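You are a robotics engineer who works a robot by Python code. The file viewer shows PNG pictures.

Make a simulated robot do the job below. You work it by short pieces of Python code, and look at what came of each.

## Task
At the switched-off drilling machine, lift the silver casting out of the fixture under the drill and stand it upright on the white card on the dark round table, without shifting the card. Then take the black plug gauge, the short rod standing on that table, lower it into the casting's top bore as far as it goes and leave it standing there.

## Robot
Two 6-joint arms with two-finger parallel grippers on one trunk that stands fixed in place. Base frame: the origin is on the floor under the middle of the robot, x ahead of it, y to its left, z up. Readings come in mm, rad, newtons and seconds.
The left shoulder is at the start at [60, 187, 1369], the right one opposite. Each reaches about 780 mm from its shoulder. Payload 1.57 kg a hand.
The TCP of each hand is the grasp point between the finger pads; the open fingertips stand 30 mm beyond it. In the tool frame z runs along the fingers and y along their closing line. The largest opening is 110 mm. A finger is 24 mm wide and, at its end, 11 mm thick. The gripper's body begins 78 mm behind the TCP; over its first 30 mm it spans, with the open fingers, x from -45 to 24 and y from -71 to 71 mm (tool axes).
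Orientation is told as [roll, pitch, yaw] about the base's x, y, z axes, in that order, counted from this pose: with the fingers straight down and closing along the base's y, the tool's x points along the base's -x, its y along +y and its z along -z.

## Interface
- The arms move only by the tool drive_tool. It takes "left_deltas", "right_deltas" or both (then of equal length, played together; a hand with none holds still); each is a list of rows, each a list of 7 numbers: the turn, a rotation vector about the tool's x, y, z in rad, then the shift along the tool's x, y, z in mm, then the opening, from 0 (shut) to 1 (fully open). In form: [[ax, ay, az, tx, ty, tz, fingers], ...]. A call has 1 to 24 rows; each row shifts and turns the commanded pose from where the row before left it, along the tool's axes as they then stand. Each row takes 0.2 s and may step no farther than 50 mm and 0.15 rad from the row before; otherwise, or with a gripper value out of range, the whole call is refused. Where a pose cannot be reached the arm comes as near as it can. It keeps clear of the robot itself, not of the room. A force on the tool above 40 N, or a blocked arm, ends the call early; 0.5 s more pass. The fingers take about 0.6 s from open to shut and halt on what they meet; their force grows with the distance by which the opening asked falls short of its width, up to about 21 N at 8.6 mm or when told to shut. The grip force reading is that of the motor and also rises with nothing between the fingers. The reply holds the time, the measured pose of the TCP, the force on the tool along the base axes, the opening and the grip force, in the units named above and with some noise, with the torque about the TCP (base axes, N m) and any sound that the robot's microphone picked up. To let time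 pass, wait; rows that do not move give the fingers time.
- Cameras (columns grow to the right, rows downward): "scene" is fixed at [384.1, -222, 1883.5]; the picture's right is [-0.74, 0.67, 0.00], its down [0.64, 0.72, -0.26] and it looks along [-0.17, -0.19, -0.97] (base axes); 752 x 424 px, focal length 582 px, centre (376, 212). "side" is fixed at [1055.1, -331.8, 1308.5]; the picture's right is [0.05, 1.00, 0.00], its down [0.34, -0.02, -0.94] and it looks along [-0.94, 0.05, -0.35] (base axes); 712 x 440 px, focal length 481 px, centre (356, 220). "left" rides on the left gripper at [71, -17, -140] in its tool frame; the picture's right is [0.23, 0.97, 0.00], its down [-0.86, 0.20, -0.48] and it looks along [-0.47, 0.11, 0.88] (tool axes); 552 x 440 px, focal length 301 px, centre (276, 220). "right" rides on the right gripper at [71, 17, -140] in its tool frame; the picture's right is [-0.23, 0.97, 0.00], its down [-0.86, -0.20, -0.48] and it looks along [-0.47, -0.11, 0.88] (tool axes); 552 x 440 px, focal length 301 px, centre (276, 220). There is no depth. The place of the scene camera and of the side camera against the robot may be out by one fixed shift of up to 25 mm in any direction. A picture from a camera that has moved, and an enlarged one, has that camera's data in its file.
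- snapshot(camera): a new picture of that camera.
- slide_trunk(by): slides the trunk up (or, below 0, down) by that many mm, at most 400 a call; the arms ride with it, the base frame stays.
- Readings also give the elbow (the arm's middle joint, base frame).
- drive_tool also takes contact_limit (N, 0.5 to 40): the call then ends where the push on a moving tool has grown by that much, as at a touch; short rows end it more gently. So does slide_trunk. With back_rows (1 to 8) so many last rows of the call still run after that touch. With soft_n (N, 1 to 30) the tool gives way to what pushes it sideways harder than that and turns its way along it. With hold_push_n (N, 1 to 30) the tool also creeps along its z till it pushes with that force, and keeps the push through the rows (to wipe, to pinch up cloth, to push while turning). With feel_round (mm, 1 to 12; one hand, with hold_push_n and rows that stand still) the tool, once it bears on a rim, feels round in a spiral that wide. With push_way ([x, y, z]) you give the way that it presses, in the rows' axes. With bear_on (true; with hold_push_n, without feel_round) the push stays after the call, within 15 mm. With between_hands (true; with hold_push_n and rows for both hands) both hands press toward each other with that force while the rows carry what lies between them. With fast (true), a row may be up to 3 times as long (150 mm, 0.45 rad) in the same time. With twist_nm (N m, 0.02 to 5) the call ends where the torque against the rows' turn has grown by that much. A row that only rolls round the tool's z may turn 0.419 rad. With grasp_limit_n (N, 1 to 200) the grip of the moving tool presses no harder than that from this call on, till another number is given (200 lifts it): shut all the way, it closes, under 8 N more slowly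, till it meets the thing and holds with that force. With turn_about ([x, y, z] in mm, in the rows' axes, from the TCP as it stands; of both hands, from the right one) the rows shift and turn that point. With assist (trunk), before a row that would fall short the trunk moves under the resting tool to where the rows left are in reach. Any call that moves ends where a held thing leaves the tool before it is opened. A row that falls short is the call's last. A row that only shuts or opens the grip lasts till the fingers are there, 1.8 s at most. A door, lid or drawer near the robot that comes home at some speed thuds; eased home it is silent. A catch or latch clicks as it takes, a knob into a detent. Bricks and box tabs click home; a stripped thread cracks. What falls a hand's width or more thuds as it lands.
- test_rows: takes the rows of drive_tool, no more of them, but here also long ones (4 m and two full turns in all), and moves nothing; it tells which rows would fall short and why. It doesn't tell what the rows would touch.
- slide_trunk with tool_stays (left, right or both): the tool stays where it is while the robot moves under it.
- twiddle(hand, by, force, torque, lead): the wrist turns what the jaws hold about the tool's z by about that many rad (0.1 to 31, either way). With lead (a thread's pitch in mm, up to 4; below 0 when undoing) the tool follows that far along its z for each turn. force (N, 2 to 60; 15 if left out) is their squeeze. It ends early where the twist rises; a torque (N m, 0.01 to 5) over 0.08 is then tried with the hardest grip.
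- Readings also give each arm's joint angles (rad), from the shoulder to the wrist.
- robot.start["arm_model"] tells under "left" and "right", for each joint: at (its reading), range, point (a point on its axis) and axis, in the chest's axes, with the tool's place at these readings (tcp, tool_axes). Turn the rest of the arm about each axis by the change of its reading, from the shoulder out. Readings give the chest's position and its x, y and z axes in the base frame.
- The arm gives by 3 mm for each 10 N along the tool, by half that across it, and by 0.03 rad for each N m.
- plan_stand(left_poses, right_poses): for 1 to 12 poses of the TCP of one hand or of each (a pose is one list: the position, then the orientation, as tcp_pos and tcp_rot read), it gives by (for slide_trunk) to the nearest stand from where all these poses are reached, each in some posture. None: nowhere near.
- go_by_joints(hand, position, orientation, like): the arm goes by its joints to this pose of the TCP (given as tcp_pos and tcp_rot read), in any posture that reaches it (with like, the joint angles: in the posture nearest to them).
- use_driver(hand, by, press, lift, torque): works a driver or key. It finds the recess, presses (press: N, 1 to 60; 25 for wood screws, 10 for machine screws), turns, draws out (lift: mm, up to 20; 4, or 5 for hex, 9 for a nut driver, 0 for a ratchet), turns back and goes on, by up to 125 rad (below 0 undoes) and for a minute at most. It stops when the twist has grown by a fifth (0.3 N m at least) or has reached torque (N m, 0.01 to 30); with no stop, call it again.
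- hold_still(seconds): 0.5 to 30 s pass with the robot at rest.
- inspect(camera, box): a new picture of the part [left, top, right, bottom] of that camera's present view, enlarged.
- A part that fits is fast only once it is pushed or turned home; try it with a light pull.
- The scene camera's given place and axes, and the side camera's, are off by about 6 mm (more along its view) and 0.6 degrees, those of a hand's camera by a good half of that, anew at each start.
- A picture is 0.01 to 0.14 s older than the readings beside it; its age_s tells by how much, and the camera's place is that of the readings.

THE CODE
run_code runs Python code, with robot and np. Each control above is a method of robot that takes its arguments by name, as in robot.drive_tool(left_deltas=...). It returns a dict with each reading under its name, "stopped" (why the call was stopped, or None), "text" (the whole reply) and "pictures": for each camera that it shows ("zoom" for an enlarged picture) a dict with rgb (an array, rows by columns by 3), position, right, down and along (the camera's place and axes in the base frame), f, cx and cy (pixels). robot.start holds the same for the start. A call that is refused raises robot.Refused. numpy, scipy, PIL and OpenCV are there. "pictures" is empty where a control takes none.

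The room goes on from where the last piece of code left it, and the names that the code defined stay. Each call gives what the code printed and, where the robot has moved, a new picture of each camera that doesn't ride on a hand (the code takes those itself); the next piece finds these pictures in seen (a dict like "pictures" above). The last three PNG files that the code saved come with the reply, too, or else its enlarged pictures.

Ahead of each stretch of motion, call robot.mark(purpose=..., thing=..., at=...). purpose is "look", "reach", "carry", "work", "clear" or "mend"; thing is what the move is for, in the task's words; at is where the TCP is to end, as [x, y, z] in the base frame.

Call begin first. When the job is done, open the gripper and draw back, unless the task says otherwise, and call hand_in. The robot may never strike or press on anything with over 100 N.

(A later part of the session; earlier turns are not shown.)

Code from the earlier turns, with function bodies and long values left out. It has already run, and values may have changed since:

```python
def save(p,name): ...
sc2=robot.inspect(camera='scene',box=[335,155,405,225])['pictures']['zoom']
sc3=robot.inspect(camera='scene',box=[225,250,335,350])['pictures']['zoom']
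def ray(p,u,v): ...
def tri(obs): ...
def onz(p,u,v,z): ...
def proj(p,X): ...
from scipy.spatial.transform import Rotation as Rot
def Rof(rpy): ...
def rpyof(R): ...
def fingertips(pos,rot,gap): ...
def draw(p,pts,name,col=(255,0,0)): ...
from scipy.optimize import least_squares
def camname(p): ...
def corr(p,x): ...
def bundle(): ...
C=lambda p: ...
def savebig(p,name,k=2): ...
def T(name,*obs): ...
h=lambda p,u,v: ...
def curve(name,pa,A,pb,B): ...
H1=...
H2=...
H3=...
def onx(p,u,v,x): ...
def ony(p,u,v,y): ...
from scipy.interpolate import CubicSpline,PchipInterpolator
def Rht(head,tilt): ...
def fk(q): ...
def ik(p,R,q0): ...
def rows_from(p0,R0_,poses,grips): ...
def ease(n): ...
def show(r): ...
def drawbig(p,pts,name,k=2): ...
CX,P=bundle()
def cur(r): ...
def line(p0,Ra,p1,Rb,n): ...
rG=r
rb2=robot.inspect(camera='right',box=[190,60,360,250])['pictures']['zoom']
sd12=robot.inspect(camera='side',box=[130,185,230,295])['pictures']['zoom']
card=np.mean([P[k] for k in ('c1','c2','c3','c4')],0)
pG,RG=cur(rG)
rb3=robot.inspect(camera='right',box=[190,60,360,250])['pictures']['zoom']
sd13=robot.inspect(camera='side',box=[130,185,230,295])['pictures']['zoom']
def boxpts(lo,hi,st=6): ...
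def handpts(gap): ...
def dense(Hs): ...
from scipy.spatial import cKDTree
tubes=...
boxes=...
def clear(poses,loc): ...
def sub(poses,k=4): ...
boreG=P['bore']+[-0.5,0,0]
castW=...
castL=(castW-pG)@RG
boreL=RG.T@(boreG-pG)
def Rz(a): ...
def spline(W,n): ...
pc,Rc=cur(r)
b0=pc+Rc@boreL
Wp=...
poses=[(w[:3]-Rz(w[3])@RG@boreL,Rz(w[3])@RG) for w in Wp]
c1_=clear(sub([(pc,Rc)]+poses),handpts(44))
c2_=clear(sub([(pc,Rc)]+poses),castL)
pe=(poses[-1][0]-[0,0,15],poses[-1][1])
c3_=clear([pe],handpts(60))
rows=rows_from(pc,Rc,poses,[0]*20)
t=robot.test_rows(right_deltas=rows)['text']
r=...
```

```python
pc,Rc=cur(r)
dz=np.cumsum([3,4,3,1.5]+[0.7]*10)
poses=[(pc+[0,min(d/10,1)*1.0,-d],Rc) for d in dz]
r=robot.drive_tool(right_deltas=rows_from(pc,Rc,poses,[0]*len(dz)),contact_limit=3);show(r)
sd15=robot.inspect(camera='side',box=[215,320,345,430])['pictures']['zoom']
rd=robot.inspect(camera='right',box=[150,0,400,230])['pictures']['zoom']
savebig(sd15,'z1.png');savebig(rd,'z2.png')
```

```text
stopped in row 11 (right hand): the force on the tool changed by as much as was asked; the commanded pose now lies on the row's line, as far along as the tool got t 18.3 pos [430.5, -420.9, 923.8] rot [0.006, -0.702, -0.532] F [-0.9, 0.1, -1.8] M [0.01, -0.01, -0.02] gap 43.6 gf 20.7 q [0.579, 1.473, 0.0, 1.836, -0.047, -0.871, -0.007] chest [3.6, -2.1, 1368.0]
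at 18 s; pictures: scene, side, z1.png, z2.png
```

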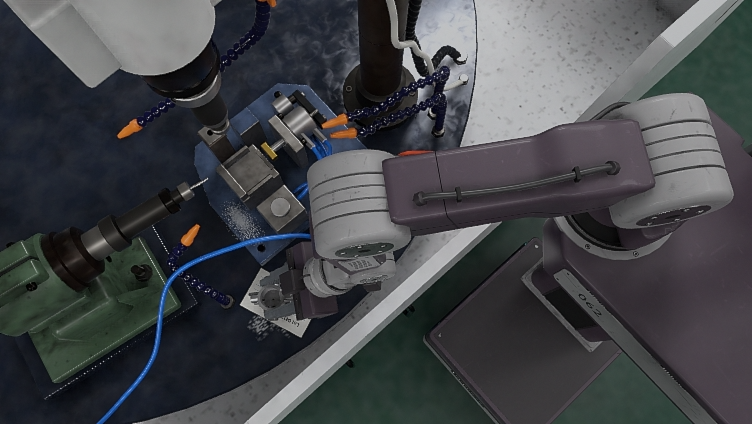

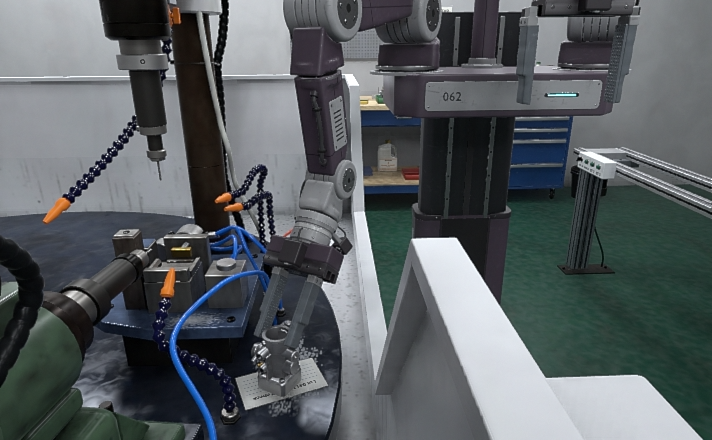

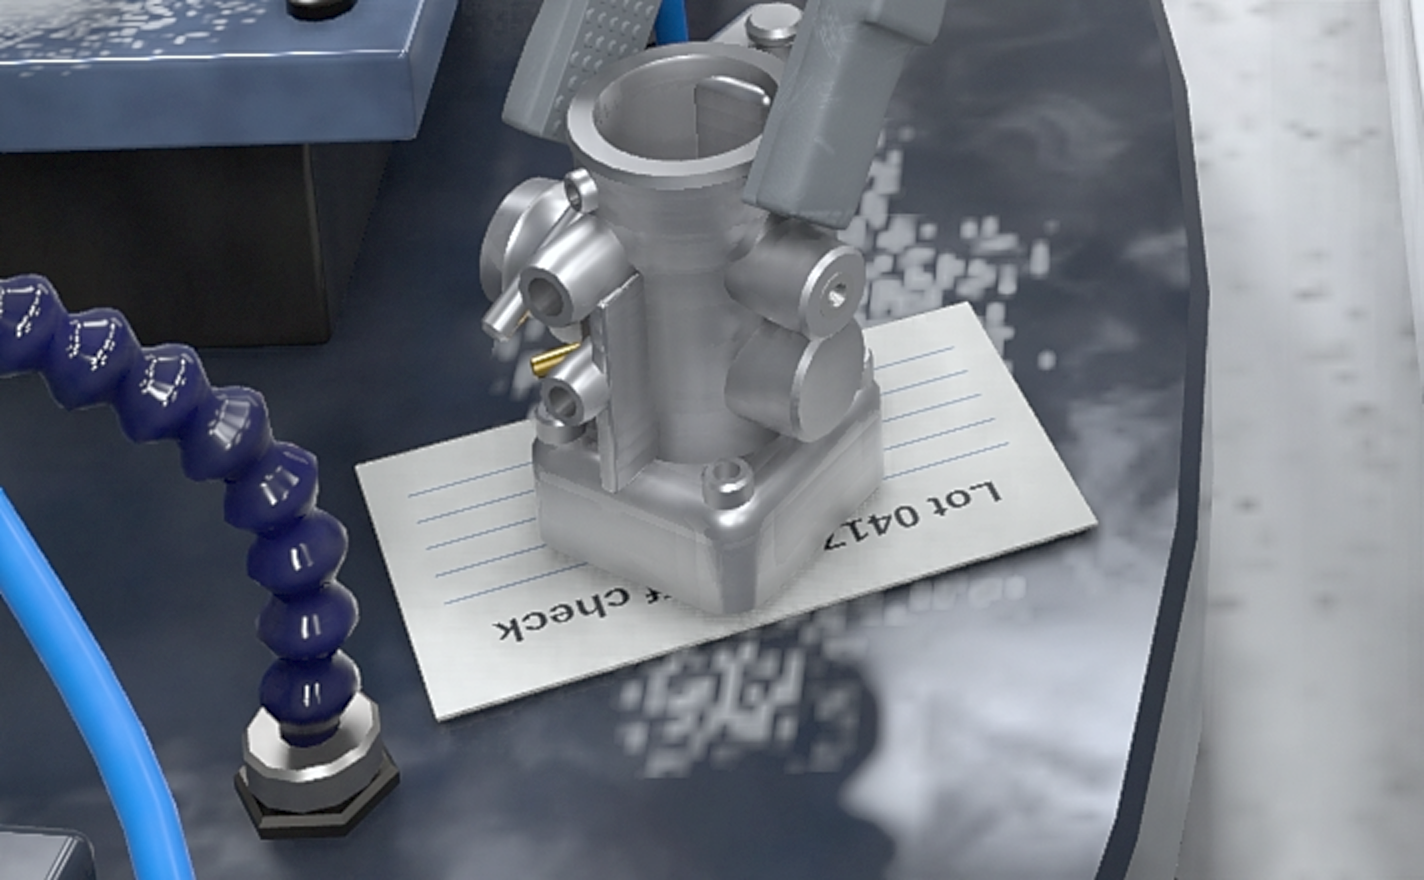

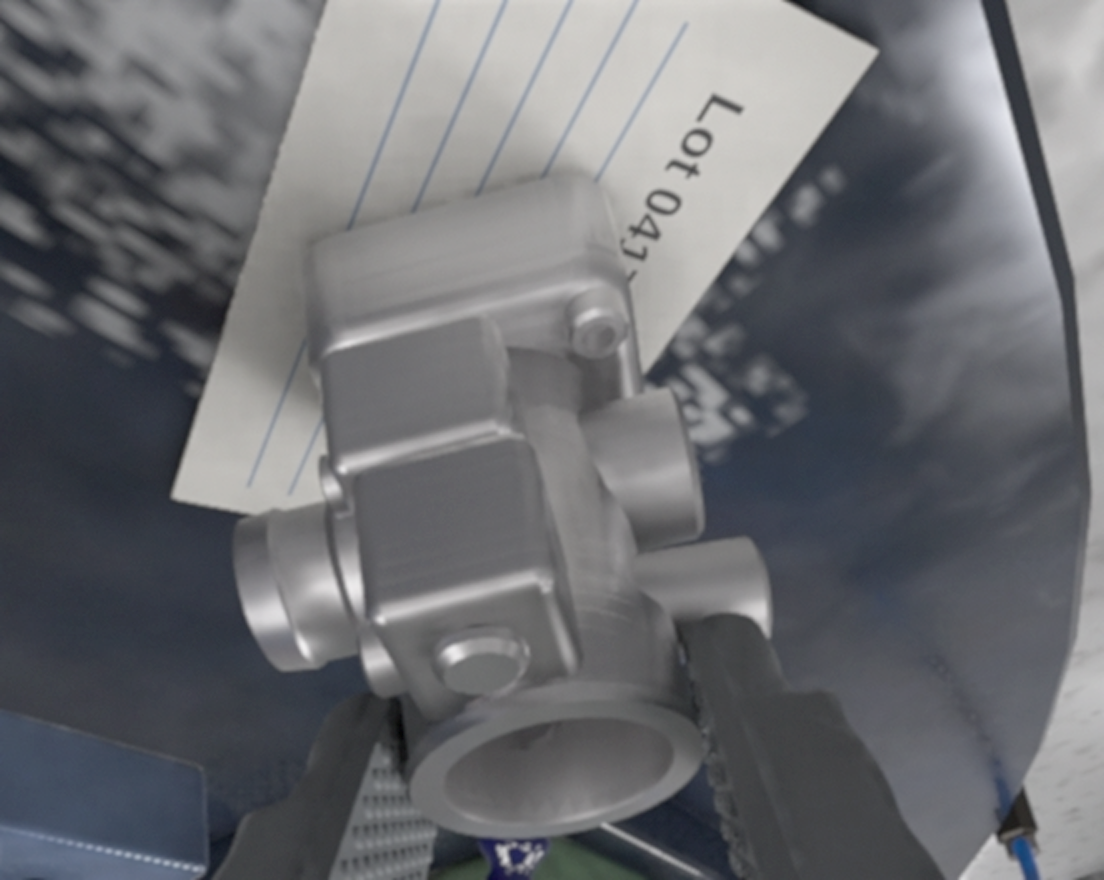

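```python
rP=r;pc,Rc=cur(r);boreP=pc+Rc@boreL;print('bore now',boreP)
g=P['gtop']
vs=np.array([onz(C(sc2),u,v,912) for u,v in [(329,171),(345,190),(369,193),(390,178),(394,157)]])
def fitc(v):
    s=least_squares(lambda x:np.hypot(v[:,0]-x[0],v[:,1]-x[1])-x[2],[*v[:,:2].mean(0),10]);return s.x
c=fitc(vs);print(c,np.degrees(np.arctan2(vs[:,1]-c[1],vs[:,0]-c[0])))
for hd in (-90,-80,-100):
  for tl in (15,20,25):
    for zt in (880,886):
        R=Rht(hd,tl);tip=np.array([g[0],g[1],zt])+Rz(hd)@np.array([-2.0,0,0]);p=tip-30*R[:,2]
        cl=clear([(p-s*R[:,2],R) for s in np.arange(0,70,4)],handpts(36))
        print(hd,tl,zt,p.round(1),{k:v for k,v in cl.items() if v<35})
```

```text
bore now [ 440.99529378 -427.31389024  910.89221464]
[ 187.71917064 -472.01750204    9.70396613] [-25.46946503  20.06877989  62.52699037 108.69564052 148.09236918]
-90 15 880 [ 188.2 -462.1  909. ] {'h1': 8.8, 'loc2': 26.9, 'plate': 2.9}
-90 15 886 [ 188.2 -462.1  915. ] {'h1': 9.3, 'loc2': 25.4, 'plate': 1.3}
-90 20 880 [ 188.2 -459.6  908.2] {'h1': 8.8, 'plate': 3.6}
-90 20 886 [ 188.2 -459.6  914.2] {'h1': 9.2, 'loc2': 34.9, 'plate': 1.8}
-90 25 880 [ 188.2 -457.2  907.2] {'h1': 8.6, 'wall': 30.9, 'plate': 4.1}
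-90 25 886 [ 188.2 -457.2  913.2] {'h1': 9.1, 'plate': 1.6}
-80 15 880 [ 186.5 -462.2  909. ] {'h1': 12.0, 'loc2': 24.8, 'plate': 0.0}
-80 15 886 [ 186.5 -462.2  915. ] {'h1': 12.3, 'loc2': 23.4, 'plate': 0.0}
-80 20 880 [ 186.1 -459.8  908.2] {'h1': 11.9, 'loc2': 34.1, 'plate': 0.0}
-80 20 886 [ 186.1 -459.8  914.2] {'h1': 12.3, 'loc2': 32.3, 'plate': 0.0}
-80 25 880 [ 185.7 -457.4  907.2] {'h1': 12.0, 'wall': 27.8, 'plate': 0.0}
-80 25 886 [ 185.7 -457.4  913.2] {'h1': 12.3, 'wall': 33.0, 'plate': 0.0}
-100 15 880 [ 189.9 -462.2  909. ] {'h1': 5.9, 'h2': 27.8, 'loc2': 29.5, 'plate': 0.0}
-100 15 886 [ 189.9 -462.2  915. ] {'h1': 6.4, 'h2': 29.1, 'loc2': 27.9, 'plate': 0.0}
-100 20 880 [ 190.4 -459.8  908.2] {'h1': 5.0, 'h2': 34.8, 'plate': 0.0}
-100 20 886 [ 190.4 -459.8  914.2] {'h1': 5.5, 'plate': 0.0}
-100 25 880 [ 190.8 -457.4  907.2] {'h1': 4.4, 'wall': 31.6, 'plate': 0.0}
-100 25 886 [ 190.8 -457.4  913.2] {'h1': 4.9, 'plate': 0.0}
at 18 s; pictures: none, as the robot has not moved
```

```python
Rq=Rht(-90,20);Pq=np.array([g[0],g[1]+3,880])-30*Rq[:,2];Pqp=Pq-62*Rq[:,2]
pc,Rc=cur(r)
n=18
Wp=spline([[*pc,-30.5,40,62],[412,-410,962,-33,36,62],[370,-395,998,-43,30,56],[290,-385,1010,-65,24,44],[215,-408,1002,-85,20.5,37],[*Pqp,-90,20,36]],n)
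poses=[(w[:3],Rht(w[3],w[4])) for w in Wp]
print(clear(sub([(pc,Rc)]+poses[:8]),handpts(62)),clear(sub(poses[7:]),handpts(48)),sep='\n')
rows=rows_from(pc,Rc,poses,Wp[:,5]/110);print(np.linalg.norm(np.array(rows)[:,:3],axis=1).max())
q=np.array(r['right_joint angles']);qs=[]
for p,R in poses: q,e=ik(p,R,q);qs.append(q)
print(np.min(qs,0).round(2),np.max(qs,0).round(2))
t=robot.test_rows(right_deltas=rows)['text'];print(t)
if 'every row' in t and min(clear(sub([(pc,Rc)]+poses),handpts(50)).values())>5:
    robot.mark(purpose='clear',thing='silver casting',at=[412,-410,962])
    r=robot.drive_tool(right_deltas=[[0,0,0,0,0,0,48/110],[0,0,0,0,0,0,62/110]]);show(r)
    robot.mark(purpose='reach',thing='black plug gauge',at=Pq.round(1).tolist())
    r=robot.drive_tool(right_deltas=rows);show(r);print(Pqp,rpyof(Rq))
    re1=robot.inspect(camera='right',box=[170,40,380,240])['pictures']['zoom']
    sd16=robot.inspect(camera='side',box=[215,310,345,430])['pictures']['zoom']
    sc7=robot.inspect(camera='scene',box=[225,250,335,350])['pictures']['zoom']
    fa=fingertips(r['right_tcp_pos'],r['right_tcp_rot'],r['right_finger_gap'])
    drawbig(re1,np.vstack([fa,g,[[x,-482,912] for x in (160,180,200,220)]]),'z1.png');drawbig(sd16,[boreP],'z2.png');drawbig(sc7,[boreP],'z3.png')
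```

```text
{'h1': 78.9, 'h2': 74.6, 'h3': 25.2, 'loc2': 145.1, 'loc1': 155.9, 'loc3': 86.8, 'red': 223.5, 'wall': 8.6, 'plate': 16.2, 'blk': 41.8, 'nest': 108.6, 'spindle': 168.4}
{'h1': 11.5, 'h2': 49.6, 'h3': 39.3, 'loc2': 62.9, 'loc1': 75.8, 'loc3': 177.4, 'red': 66.6, 'wall': 71.7, 'plate': 38.1, 'blk': 60.5, 'nest': 131.8, 'spindle': 182.5}
0.1241185563840715
[ 0.5   1.05  0.    1.86 -0.04 -0.85 -0.01] [ 0.92  1.44  0.    2.47  0.39 -0.7   0.42]
every row is in reach
None t 19.3 pos [431.5, -419.5, 923.5] rot [0.005, -0.699, -0.533] F [-0.9, -0.5, 0.0] M [-0.02, -0.02, 0.01] gap 62.5 gf 0.1 q [0.578, 1.473, 0.0, 1.831, -0.045, -0.862, -0.005] chest [3.2, -1.8, 1368.1]
None t 23.4 pos [189.8, -436.5, 965.7] rot [-0.001, -0.349, -1.565] F [-0.3, -0.6, -0.5] M [0.02, 0.0, 0.0] gap 37.4 gf 0.1 q [0.911, 1.211, 0.0, 2.346, 0.319, -0.724, 0.382] chest [2.0, -2.8, 1369.2]
[ 188.22155558 -437.36830797  966.45172111] [ 0.         -0.34906585 -1.57079633]
at 23 s; pictures: scene, side, z1.png, z2.png, z3.png
```

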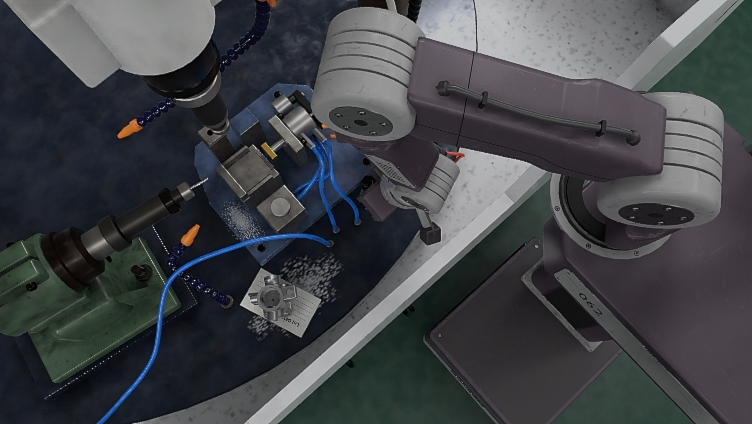

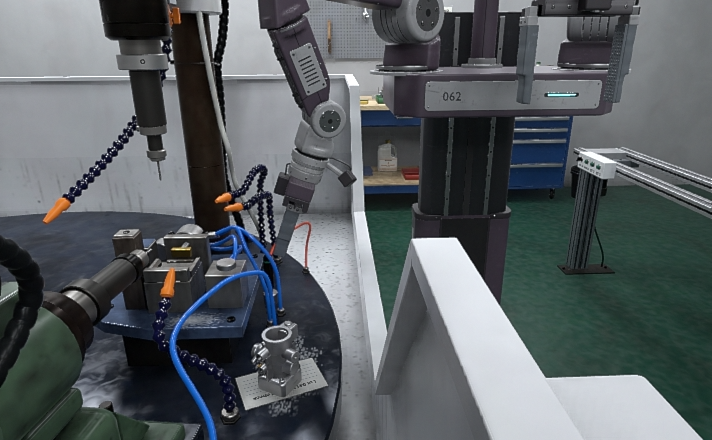

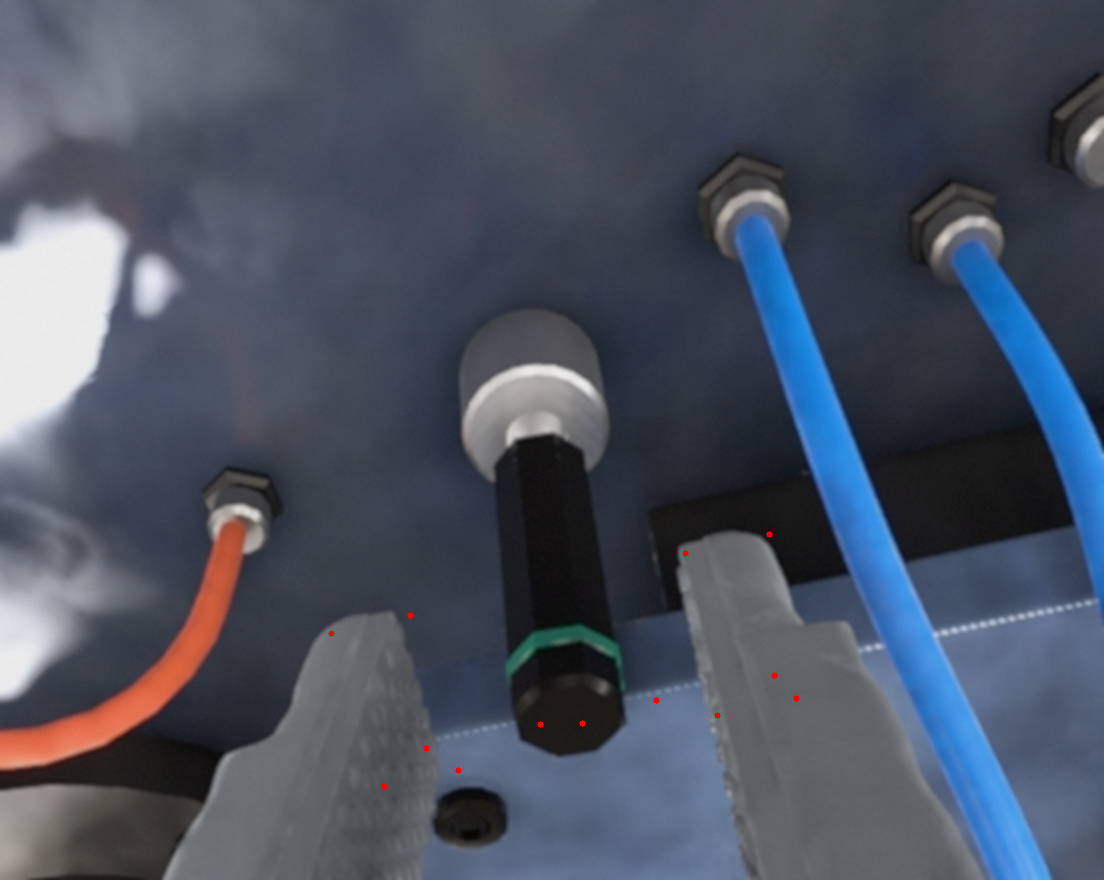

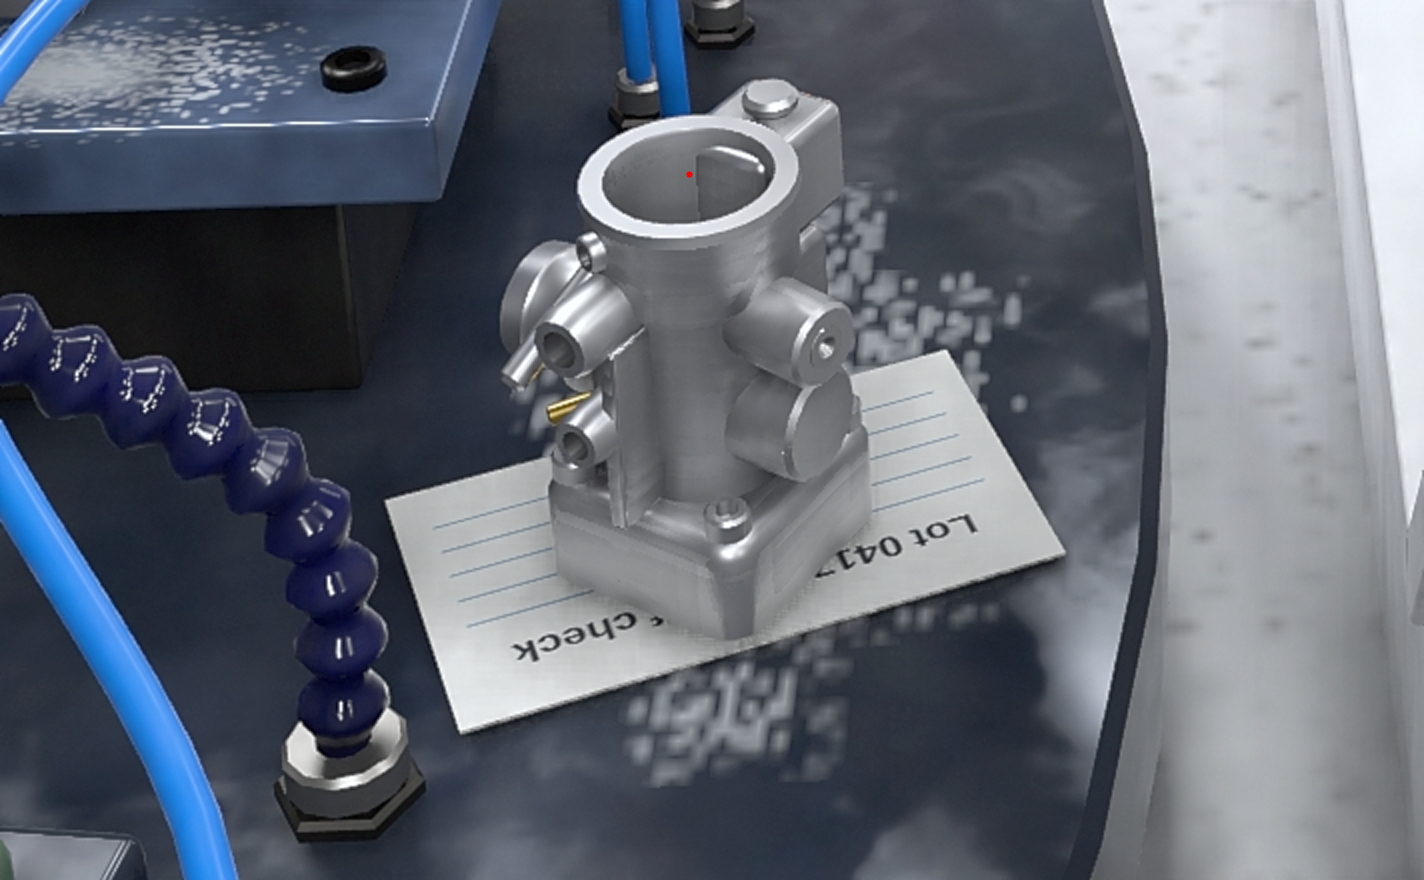

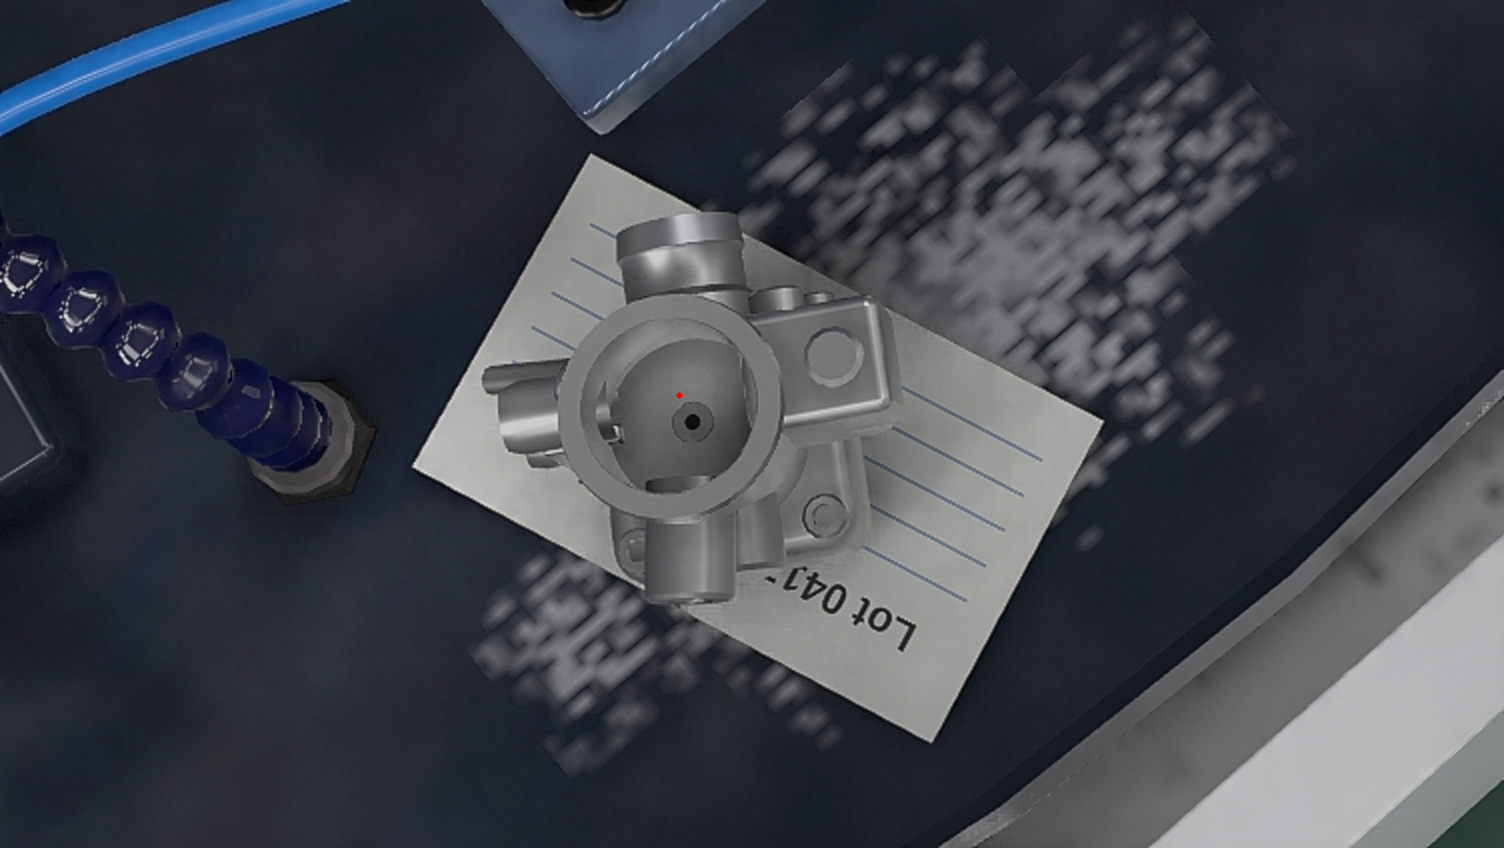

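```python
pc,Rc=cur(r)
print('cam vs tcp',Rc.T@(re1['position']-pc))
boreN=T('bore on card',h(sd16,687,176),h(sc7,671,406))
Pq2=Pq+[-0.3,0.3,0]
r=robot.drive_tool(right_deltas=rows_from(pc,Rc,line(pc,Rc,Pq2,Rq,8),[36/110]*8),contact_limit=4);show(r);print(Pq2)
re2=robot.inspect(camera='right',box=[170,40,380,240])['pictures']['zoom']
sd17=robot.inspect(camera='side',box=[230,240,310,320])['pictures']['zoom']
savebig(re2,'z1.png');savebig(sd17,'z2.png')
```

```text
cam vs tcp [  71.93940945   15.73141436 -141.86759309]
bore on card [ 443.6 -426.9  911.9] [0.4, 0.4]
None t 26.4 pos [185.8, -457.5, 911.1] rot [-0.001, -0.345, -1.572] F [0.1, -0.2, 0.6] M [-0.03, -0.03, 0.01] gap 37.4 gf 0.1 q [0.977, 1.395, 0.0, 2.124, 0.305, -0.693, 0.328] chest [2.0, -2.8, 1369.2]
[ 187.92155558 -458.27355686  908.19077862]
at 26 s; pictures: scene, side, z1.png, z2.png
```

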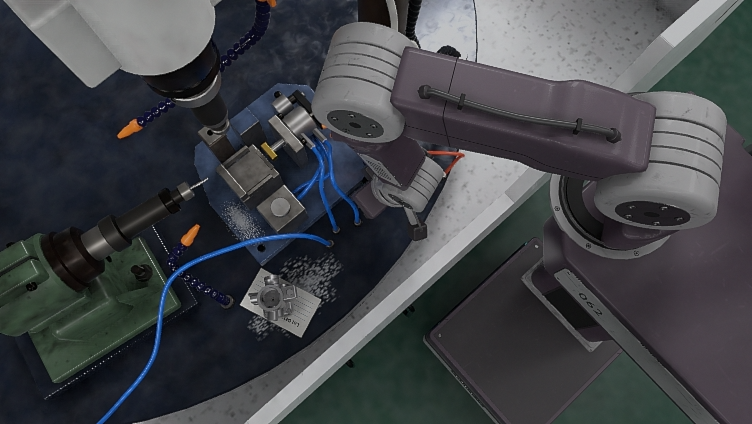

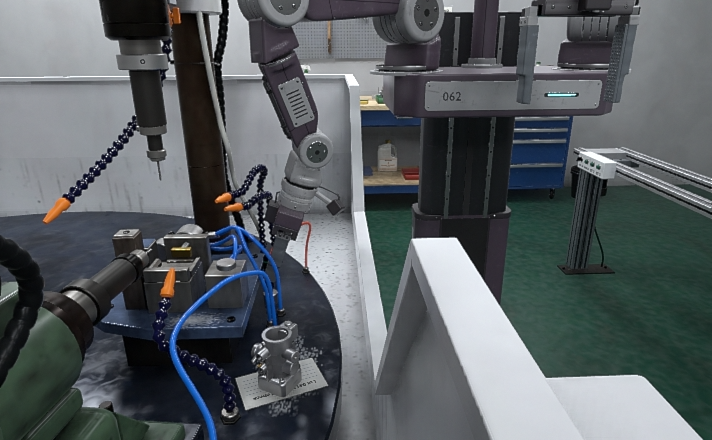

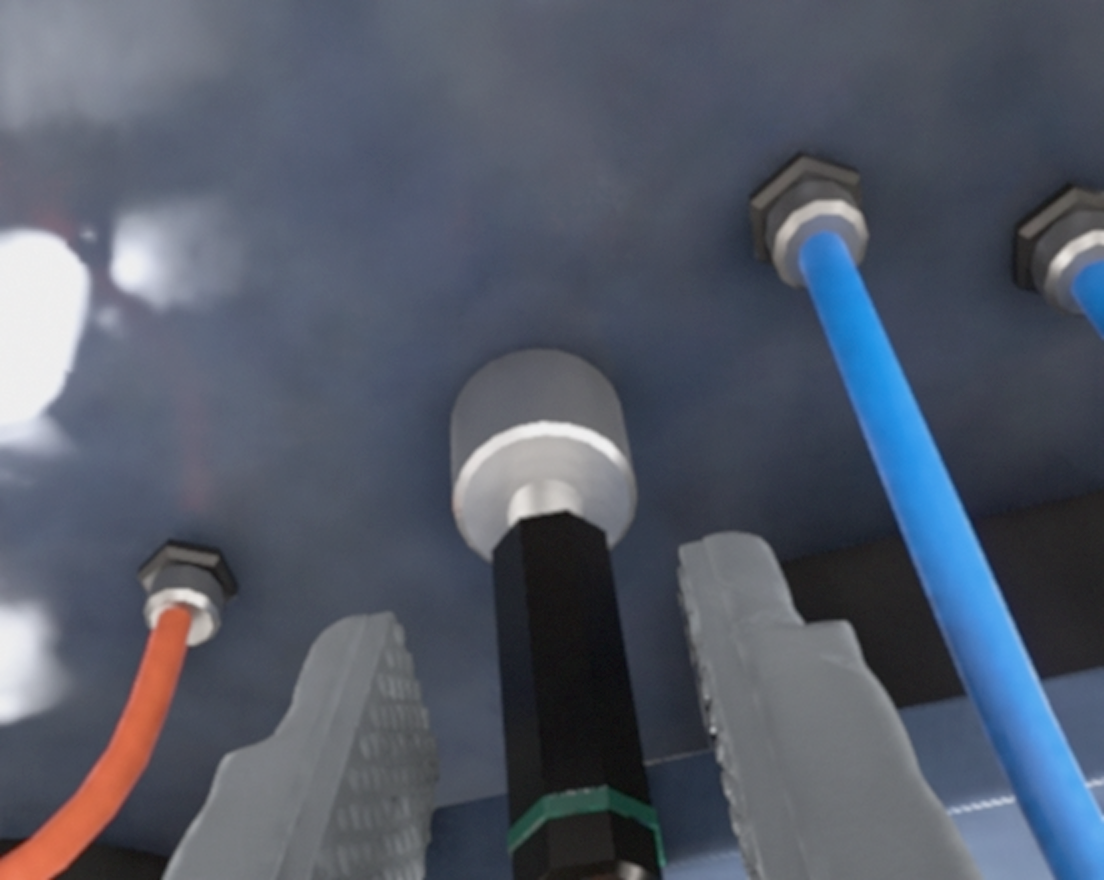

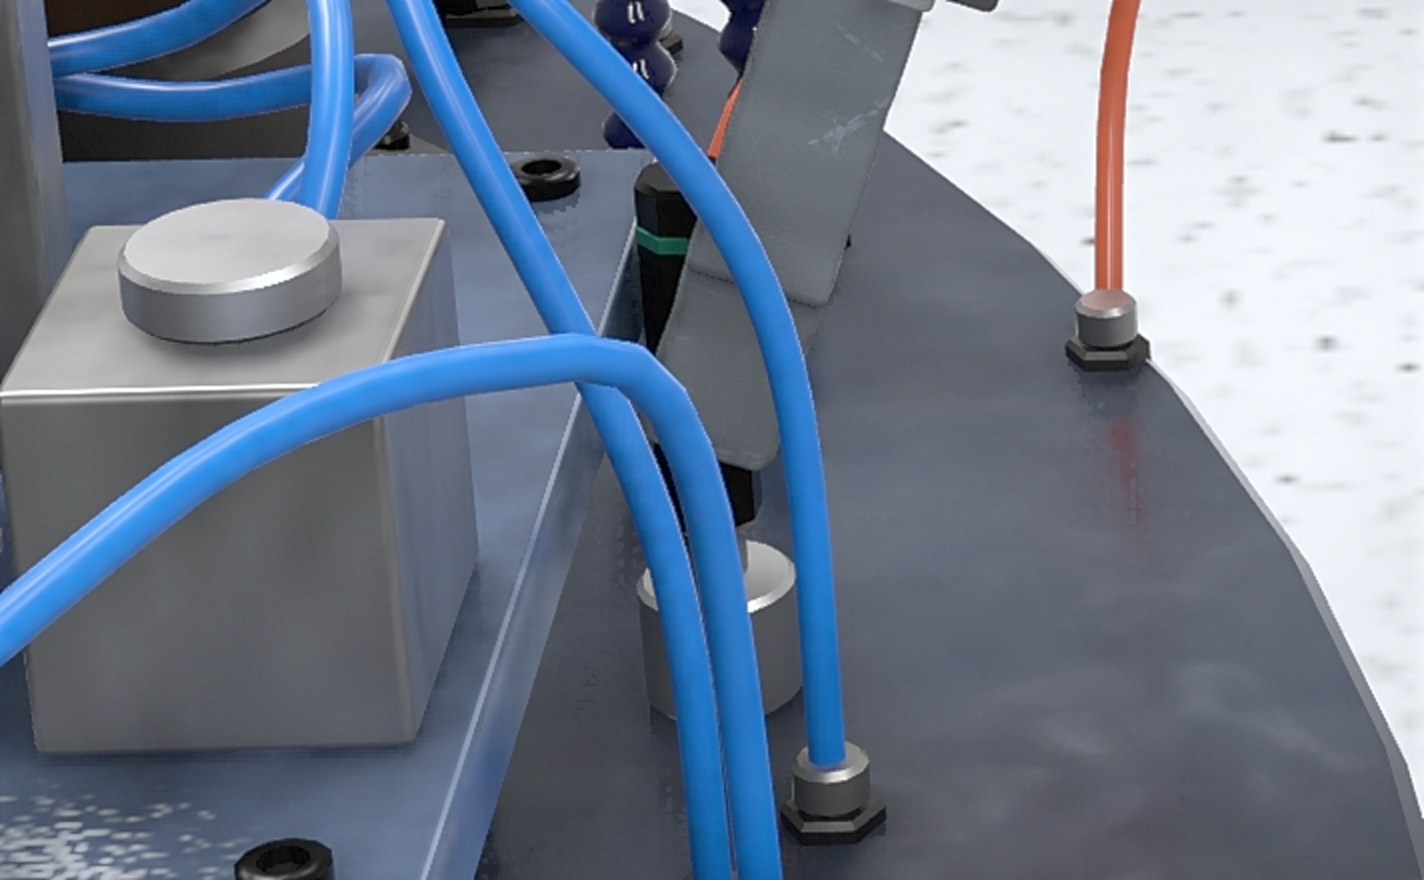

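```python
print([ (z,onz(C(sc7),692/2,421/2,z)) for z in (890,884,878,870)])
pc,Rc=cur(r)
d=Rc.T@np.array([1.5,-0.5,-2.0])
r=robot.drive_tool(right_deltas=[[0,0,0,*map(float,d),30/110],[0,0,0,0,0,0,22/110],[0,0,0,0,0,0,0]]);show(r)
rQ=r
re3=robot.inspect(camera='right',box=[170,60,380,260])['pictures']['zoom']
sd18=robot.inspect(camera='side',box=[230,240,310,320])['pictures']['zoom']
savebig(re3,'z1.png');savebig(sd18,'z2.png')
```

```text
[(890, array([ 443.5, -425.8,  890. ])), (884, array([ 443.9, -426.9,  884. ])), (878, array([ 444.2, -428.1,  878. ])), (870, array([ 444.6, -429.7,  870. ]))]
None t 28.1 pos [188.3, -459.9, 908.4] rot [-0.001, -0.347, -1.572] F [-0.5, 0.2, 1.6] M [0.03, 0.09, -0.03] gap 17.8 gf 21.3 q [0.972, 1.398, 0.0, 2.112, 0.312, -0.682, 0.328] chest [2.0, -2.7, 1369.1]
at 28 s; pictures: scene, side, z1.png, z2.png
```

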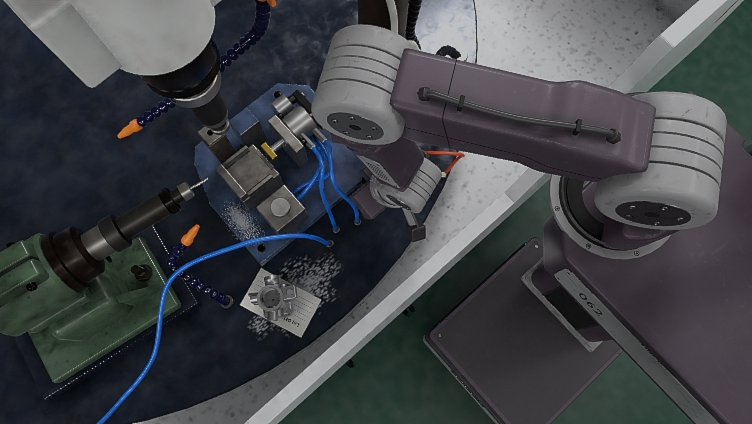

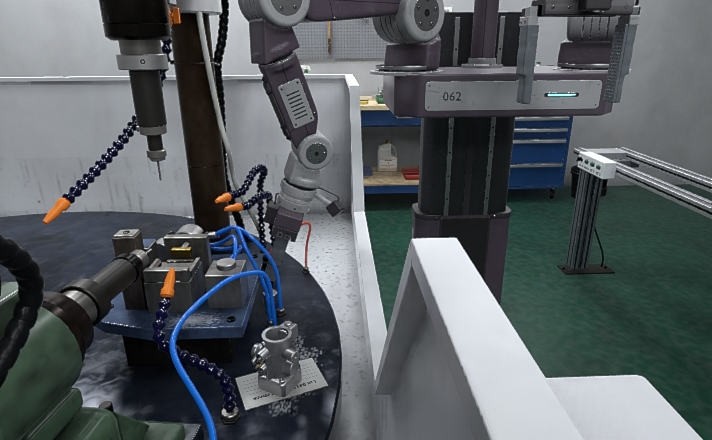

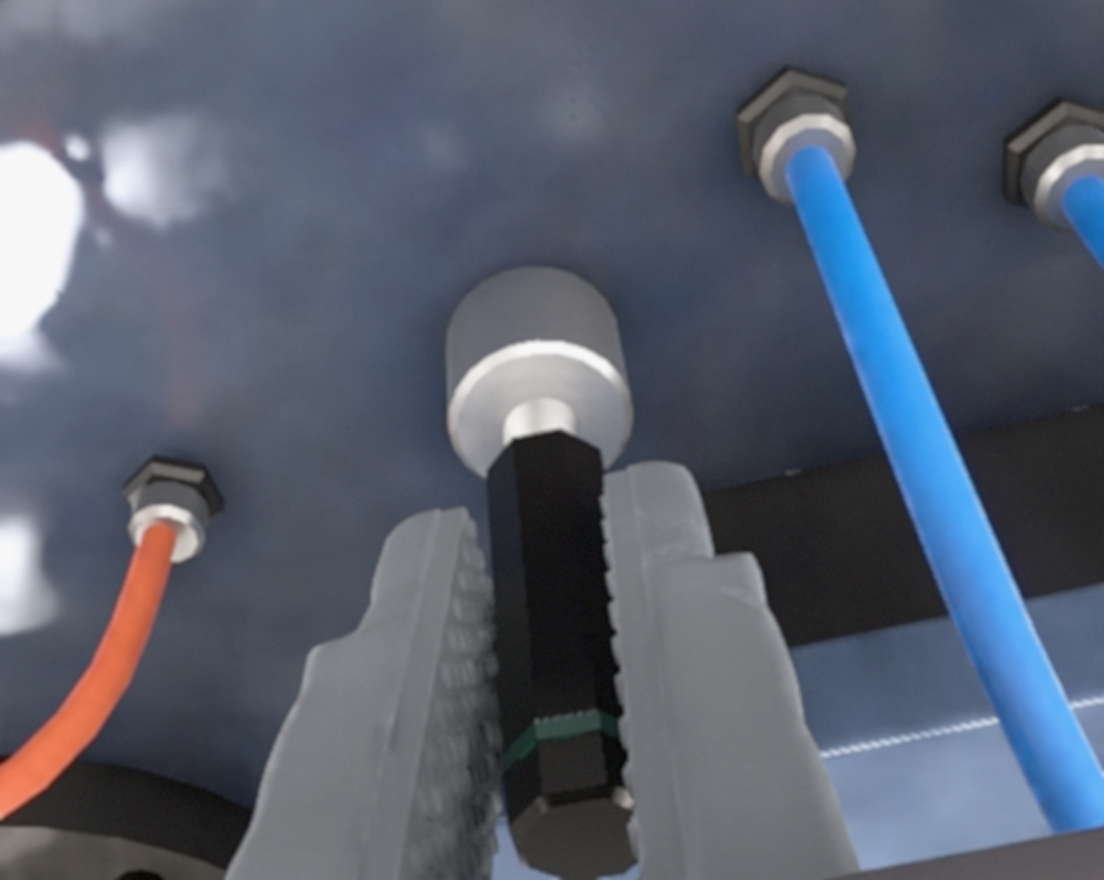

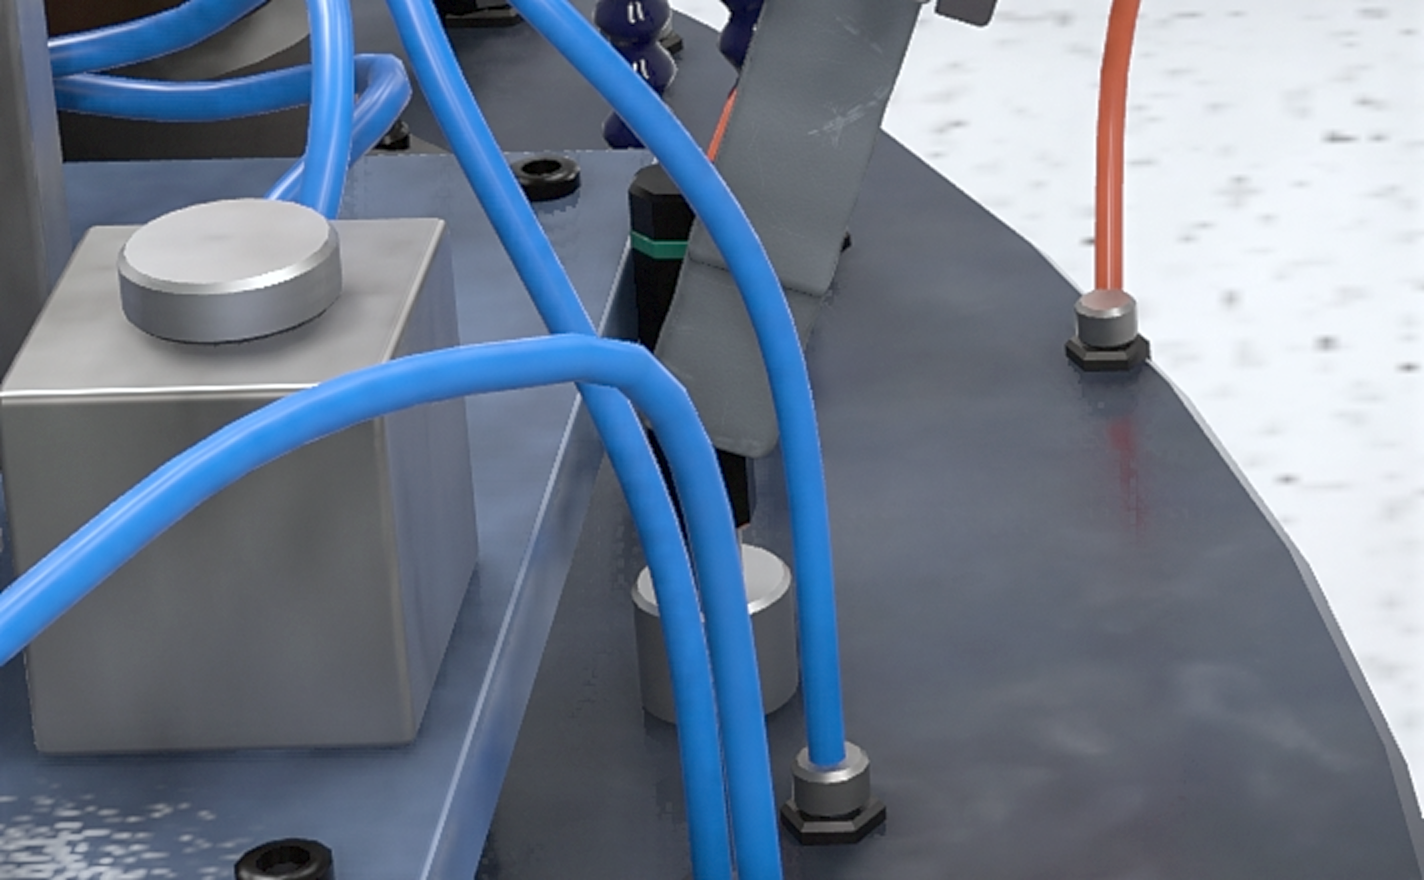

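```python
pQ,RQ=cur(rQ)
gb=np.array([188.3,-472.5,822.0]);gbL=RQ.T@(gb-pQ)
th=np.linspace(0,2*np.pi,24,endpoint=False)
def cyl(rad,z0,z1): return np.array([[rad*np.cos(a),rad*np.sin(a),z] for a in th for z in np.linspace(z0,z1,int((z1-z0)/4)+2)])
gaugeL=(np.vstack([cyl(14.7,0,24),cyl(9,24,102)])+gb-pQ)@RQ
tgt=np.array([443.0,-426.9,921.0])
n=20
Wp=spline([gb,[188,-461,848],[192,-424,892],[240,-398,932],[330,-398,950],[415,-418,946],tgt],n)
poses=[(w-RQ@gbL,RQ) for w in Wp]
c1_=clear(sub(poses),handpts(18));c2_=clear(sub(poses),gaugeL);print(c1_,c2_,clear(sub(poses[3:]),gaugeL),sep='\n')
q=np.array(r['right_joint angles']);qs=[]
for p,R in poses: q,e=ik(p,R,q);qs.append(q)
print(np.array(qs).round(2)[::2])
rows=rows_from(pQ,RQ,poses,[0]*n)
t=robot.test_rows(right_deltas=rows)['text'];print(t)
if 'every row' in t and min(v for k,v in list(c1_.items())+list(c2_.items()) if k!='plate')>8 and np.abs(np.diff(qs,axis=0)).max()<0.35:
    robot.mark(purpose='carry',thing='black plug gauge',at=(np.array([443,-426.9,884])-RQ@gbL).round(1).tolist())
    r=robot.drive_tool(right_deltas=rows);show(r);print(poses[-1][0])
    rf1=robot.inspect(camera='right',box=[170,60,380,260])['pictures']['zoom']
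    sd19=robot.inspect(camera='side',box=[225,255,325,365])['pictures']['zoom']
    sc8=robot.inspect(camera='scene',box=[225,250,335,350])['pictures']['zoom']
    savebig(rf1,'z1.png');savebig(sd19,'z2.png');savebig(sc8,'z3.png')
```

```text
{'h1': 18.5, 'h2': 48.9, 'h3': 62.5, 'loc2': 36.7, 'loc1': 63.3, 'loc3': 118.4, 'red': 55.8, 'wall': 52.8, 'plate': 3.6, 'blk': 72.9, 'nest': 126.6, 'spindle': 167.4}
{'h1': 26.5, 'h2': 58.8, 'h3': 37.9, 'loc2': 73.1, 'loc1': 103.7, 'loc3': 93.3, 'red': 50.5, 'wall': 88.3, 'plate': 3.5, 'blk': 68.6, 'nest': 138.8, 'spindle': 191.6}
{'h1': 26.5, 'h2': 58.8, 'h3': 37.9, 'loc2': 73.3, 'loc1': 103.7, 'loc3': 93.3, 'red': 60.3, 'wall': 88.3, 'plate': 20.4, 'blk': 68.6, 'nest': 139.4, 'spindle': 191.6}
[[ 0.97  1.38  0.    2.13  0.31 -0.68  0.33]
 [ 0.94  1.31  0.    2.23  0.32 -0.7   0.35]
 [ 0.87  1.22  0.    2.37  0.33 -0.74  0.43]
 [ 0.73  1.11  0.    2.48  0.4  -0.72  0.51]
 [ 0.56  0.98  0.    2.44  0.59 -0.55  0.47]
 [ 0.46  0.92  0.    2.3   0.95 -0.38  0.17]
 [ 0.39  0.93  0.    2.11  1.47 -0.32 -0.3 ]
 [ 0.37  0.99  0.    1.89  1.94 -0.35 -0.78]
 [ 0.36  1.05  0.    1.72  2.19 -0.4  -1.05]
 [ 0.36  1.14  0.    1.59  2.27 -0.43 -1.13]]
every row is in reach
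stopped in row 7 (right hand): the held thing left the tool; the commanded pose is now the measured one t 29.9 pos [202.8, -399.8, 994.4] rot [0.0, -0.35, -1.575] F [-0.1, -0.1, -0.7] M [-0.01, -0.02, -0.01] gap 0.1 gf 17.1 q [0.74, 1.117, 0.0, 2.48, 0.387, -0.735, 0.508] chest [2.2, -0.3, 1369.0]
[ 443.  -414.3 1007.4]
at 30 s; pictures: scene, side, z1.png, z2.png, z3.png
```

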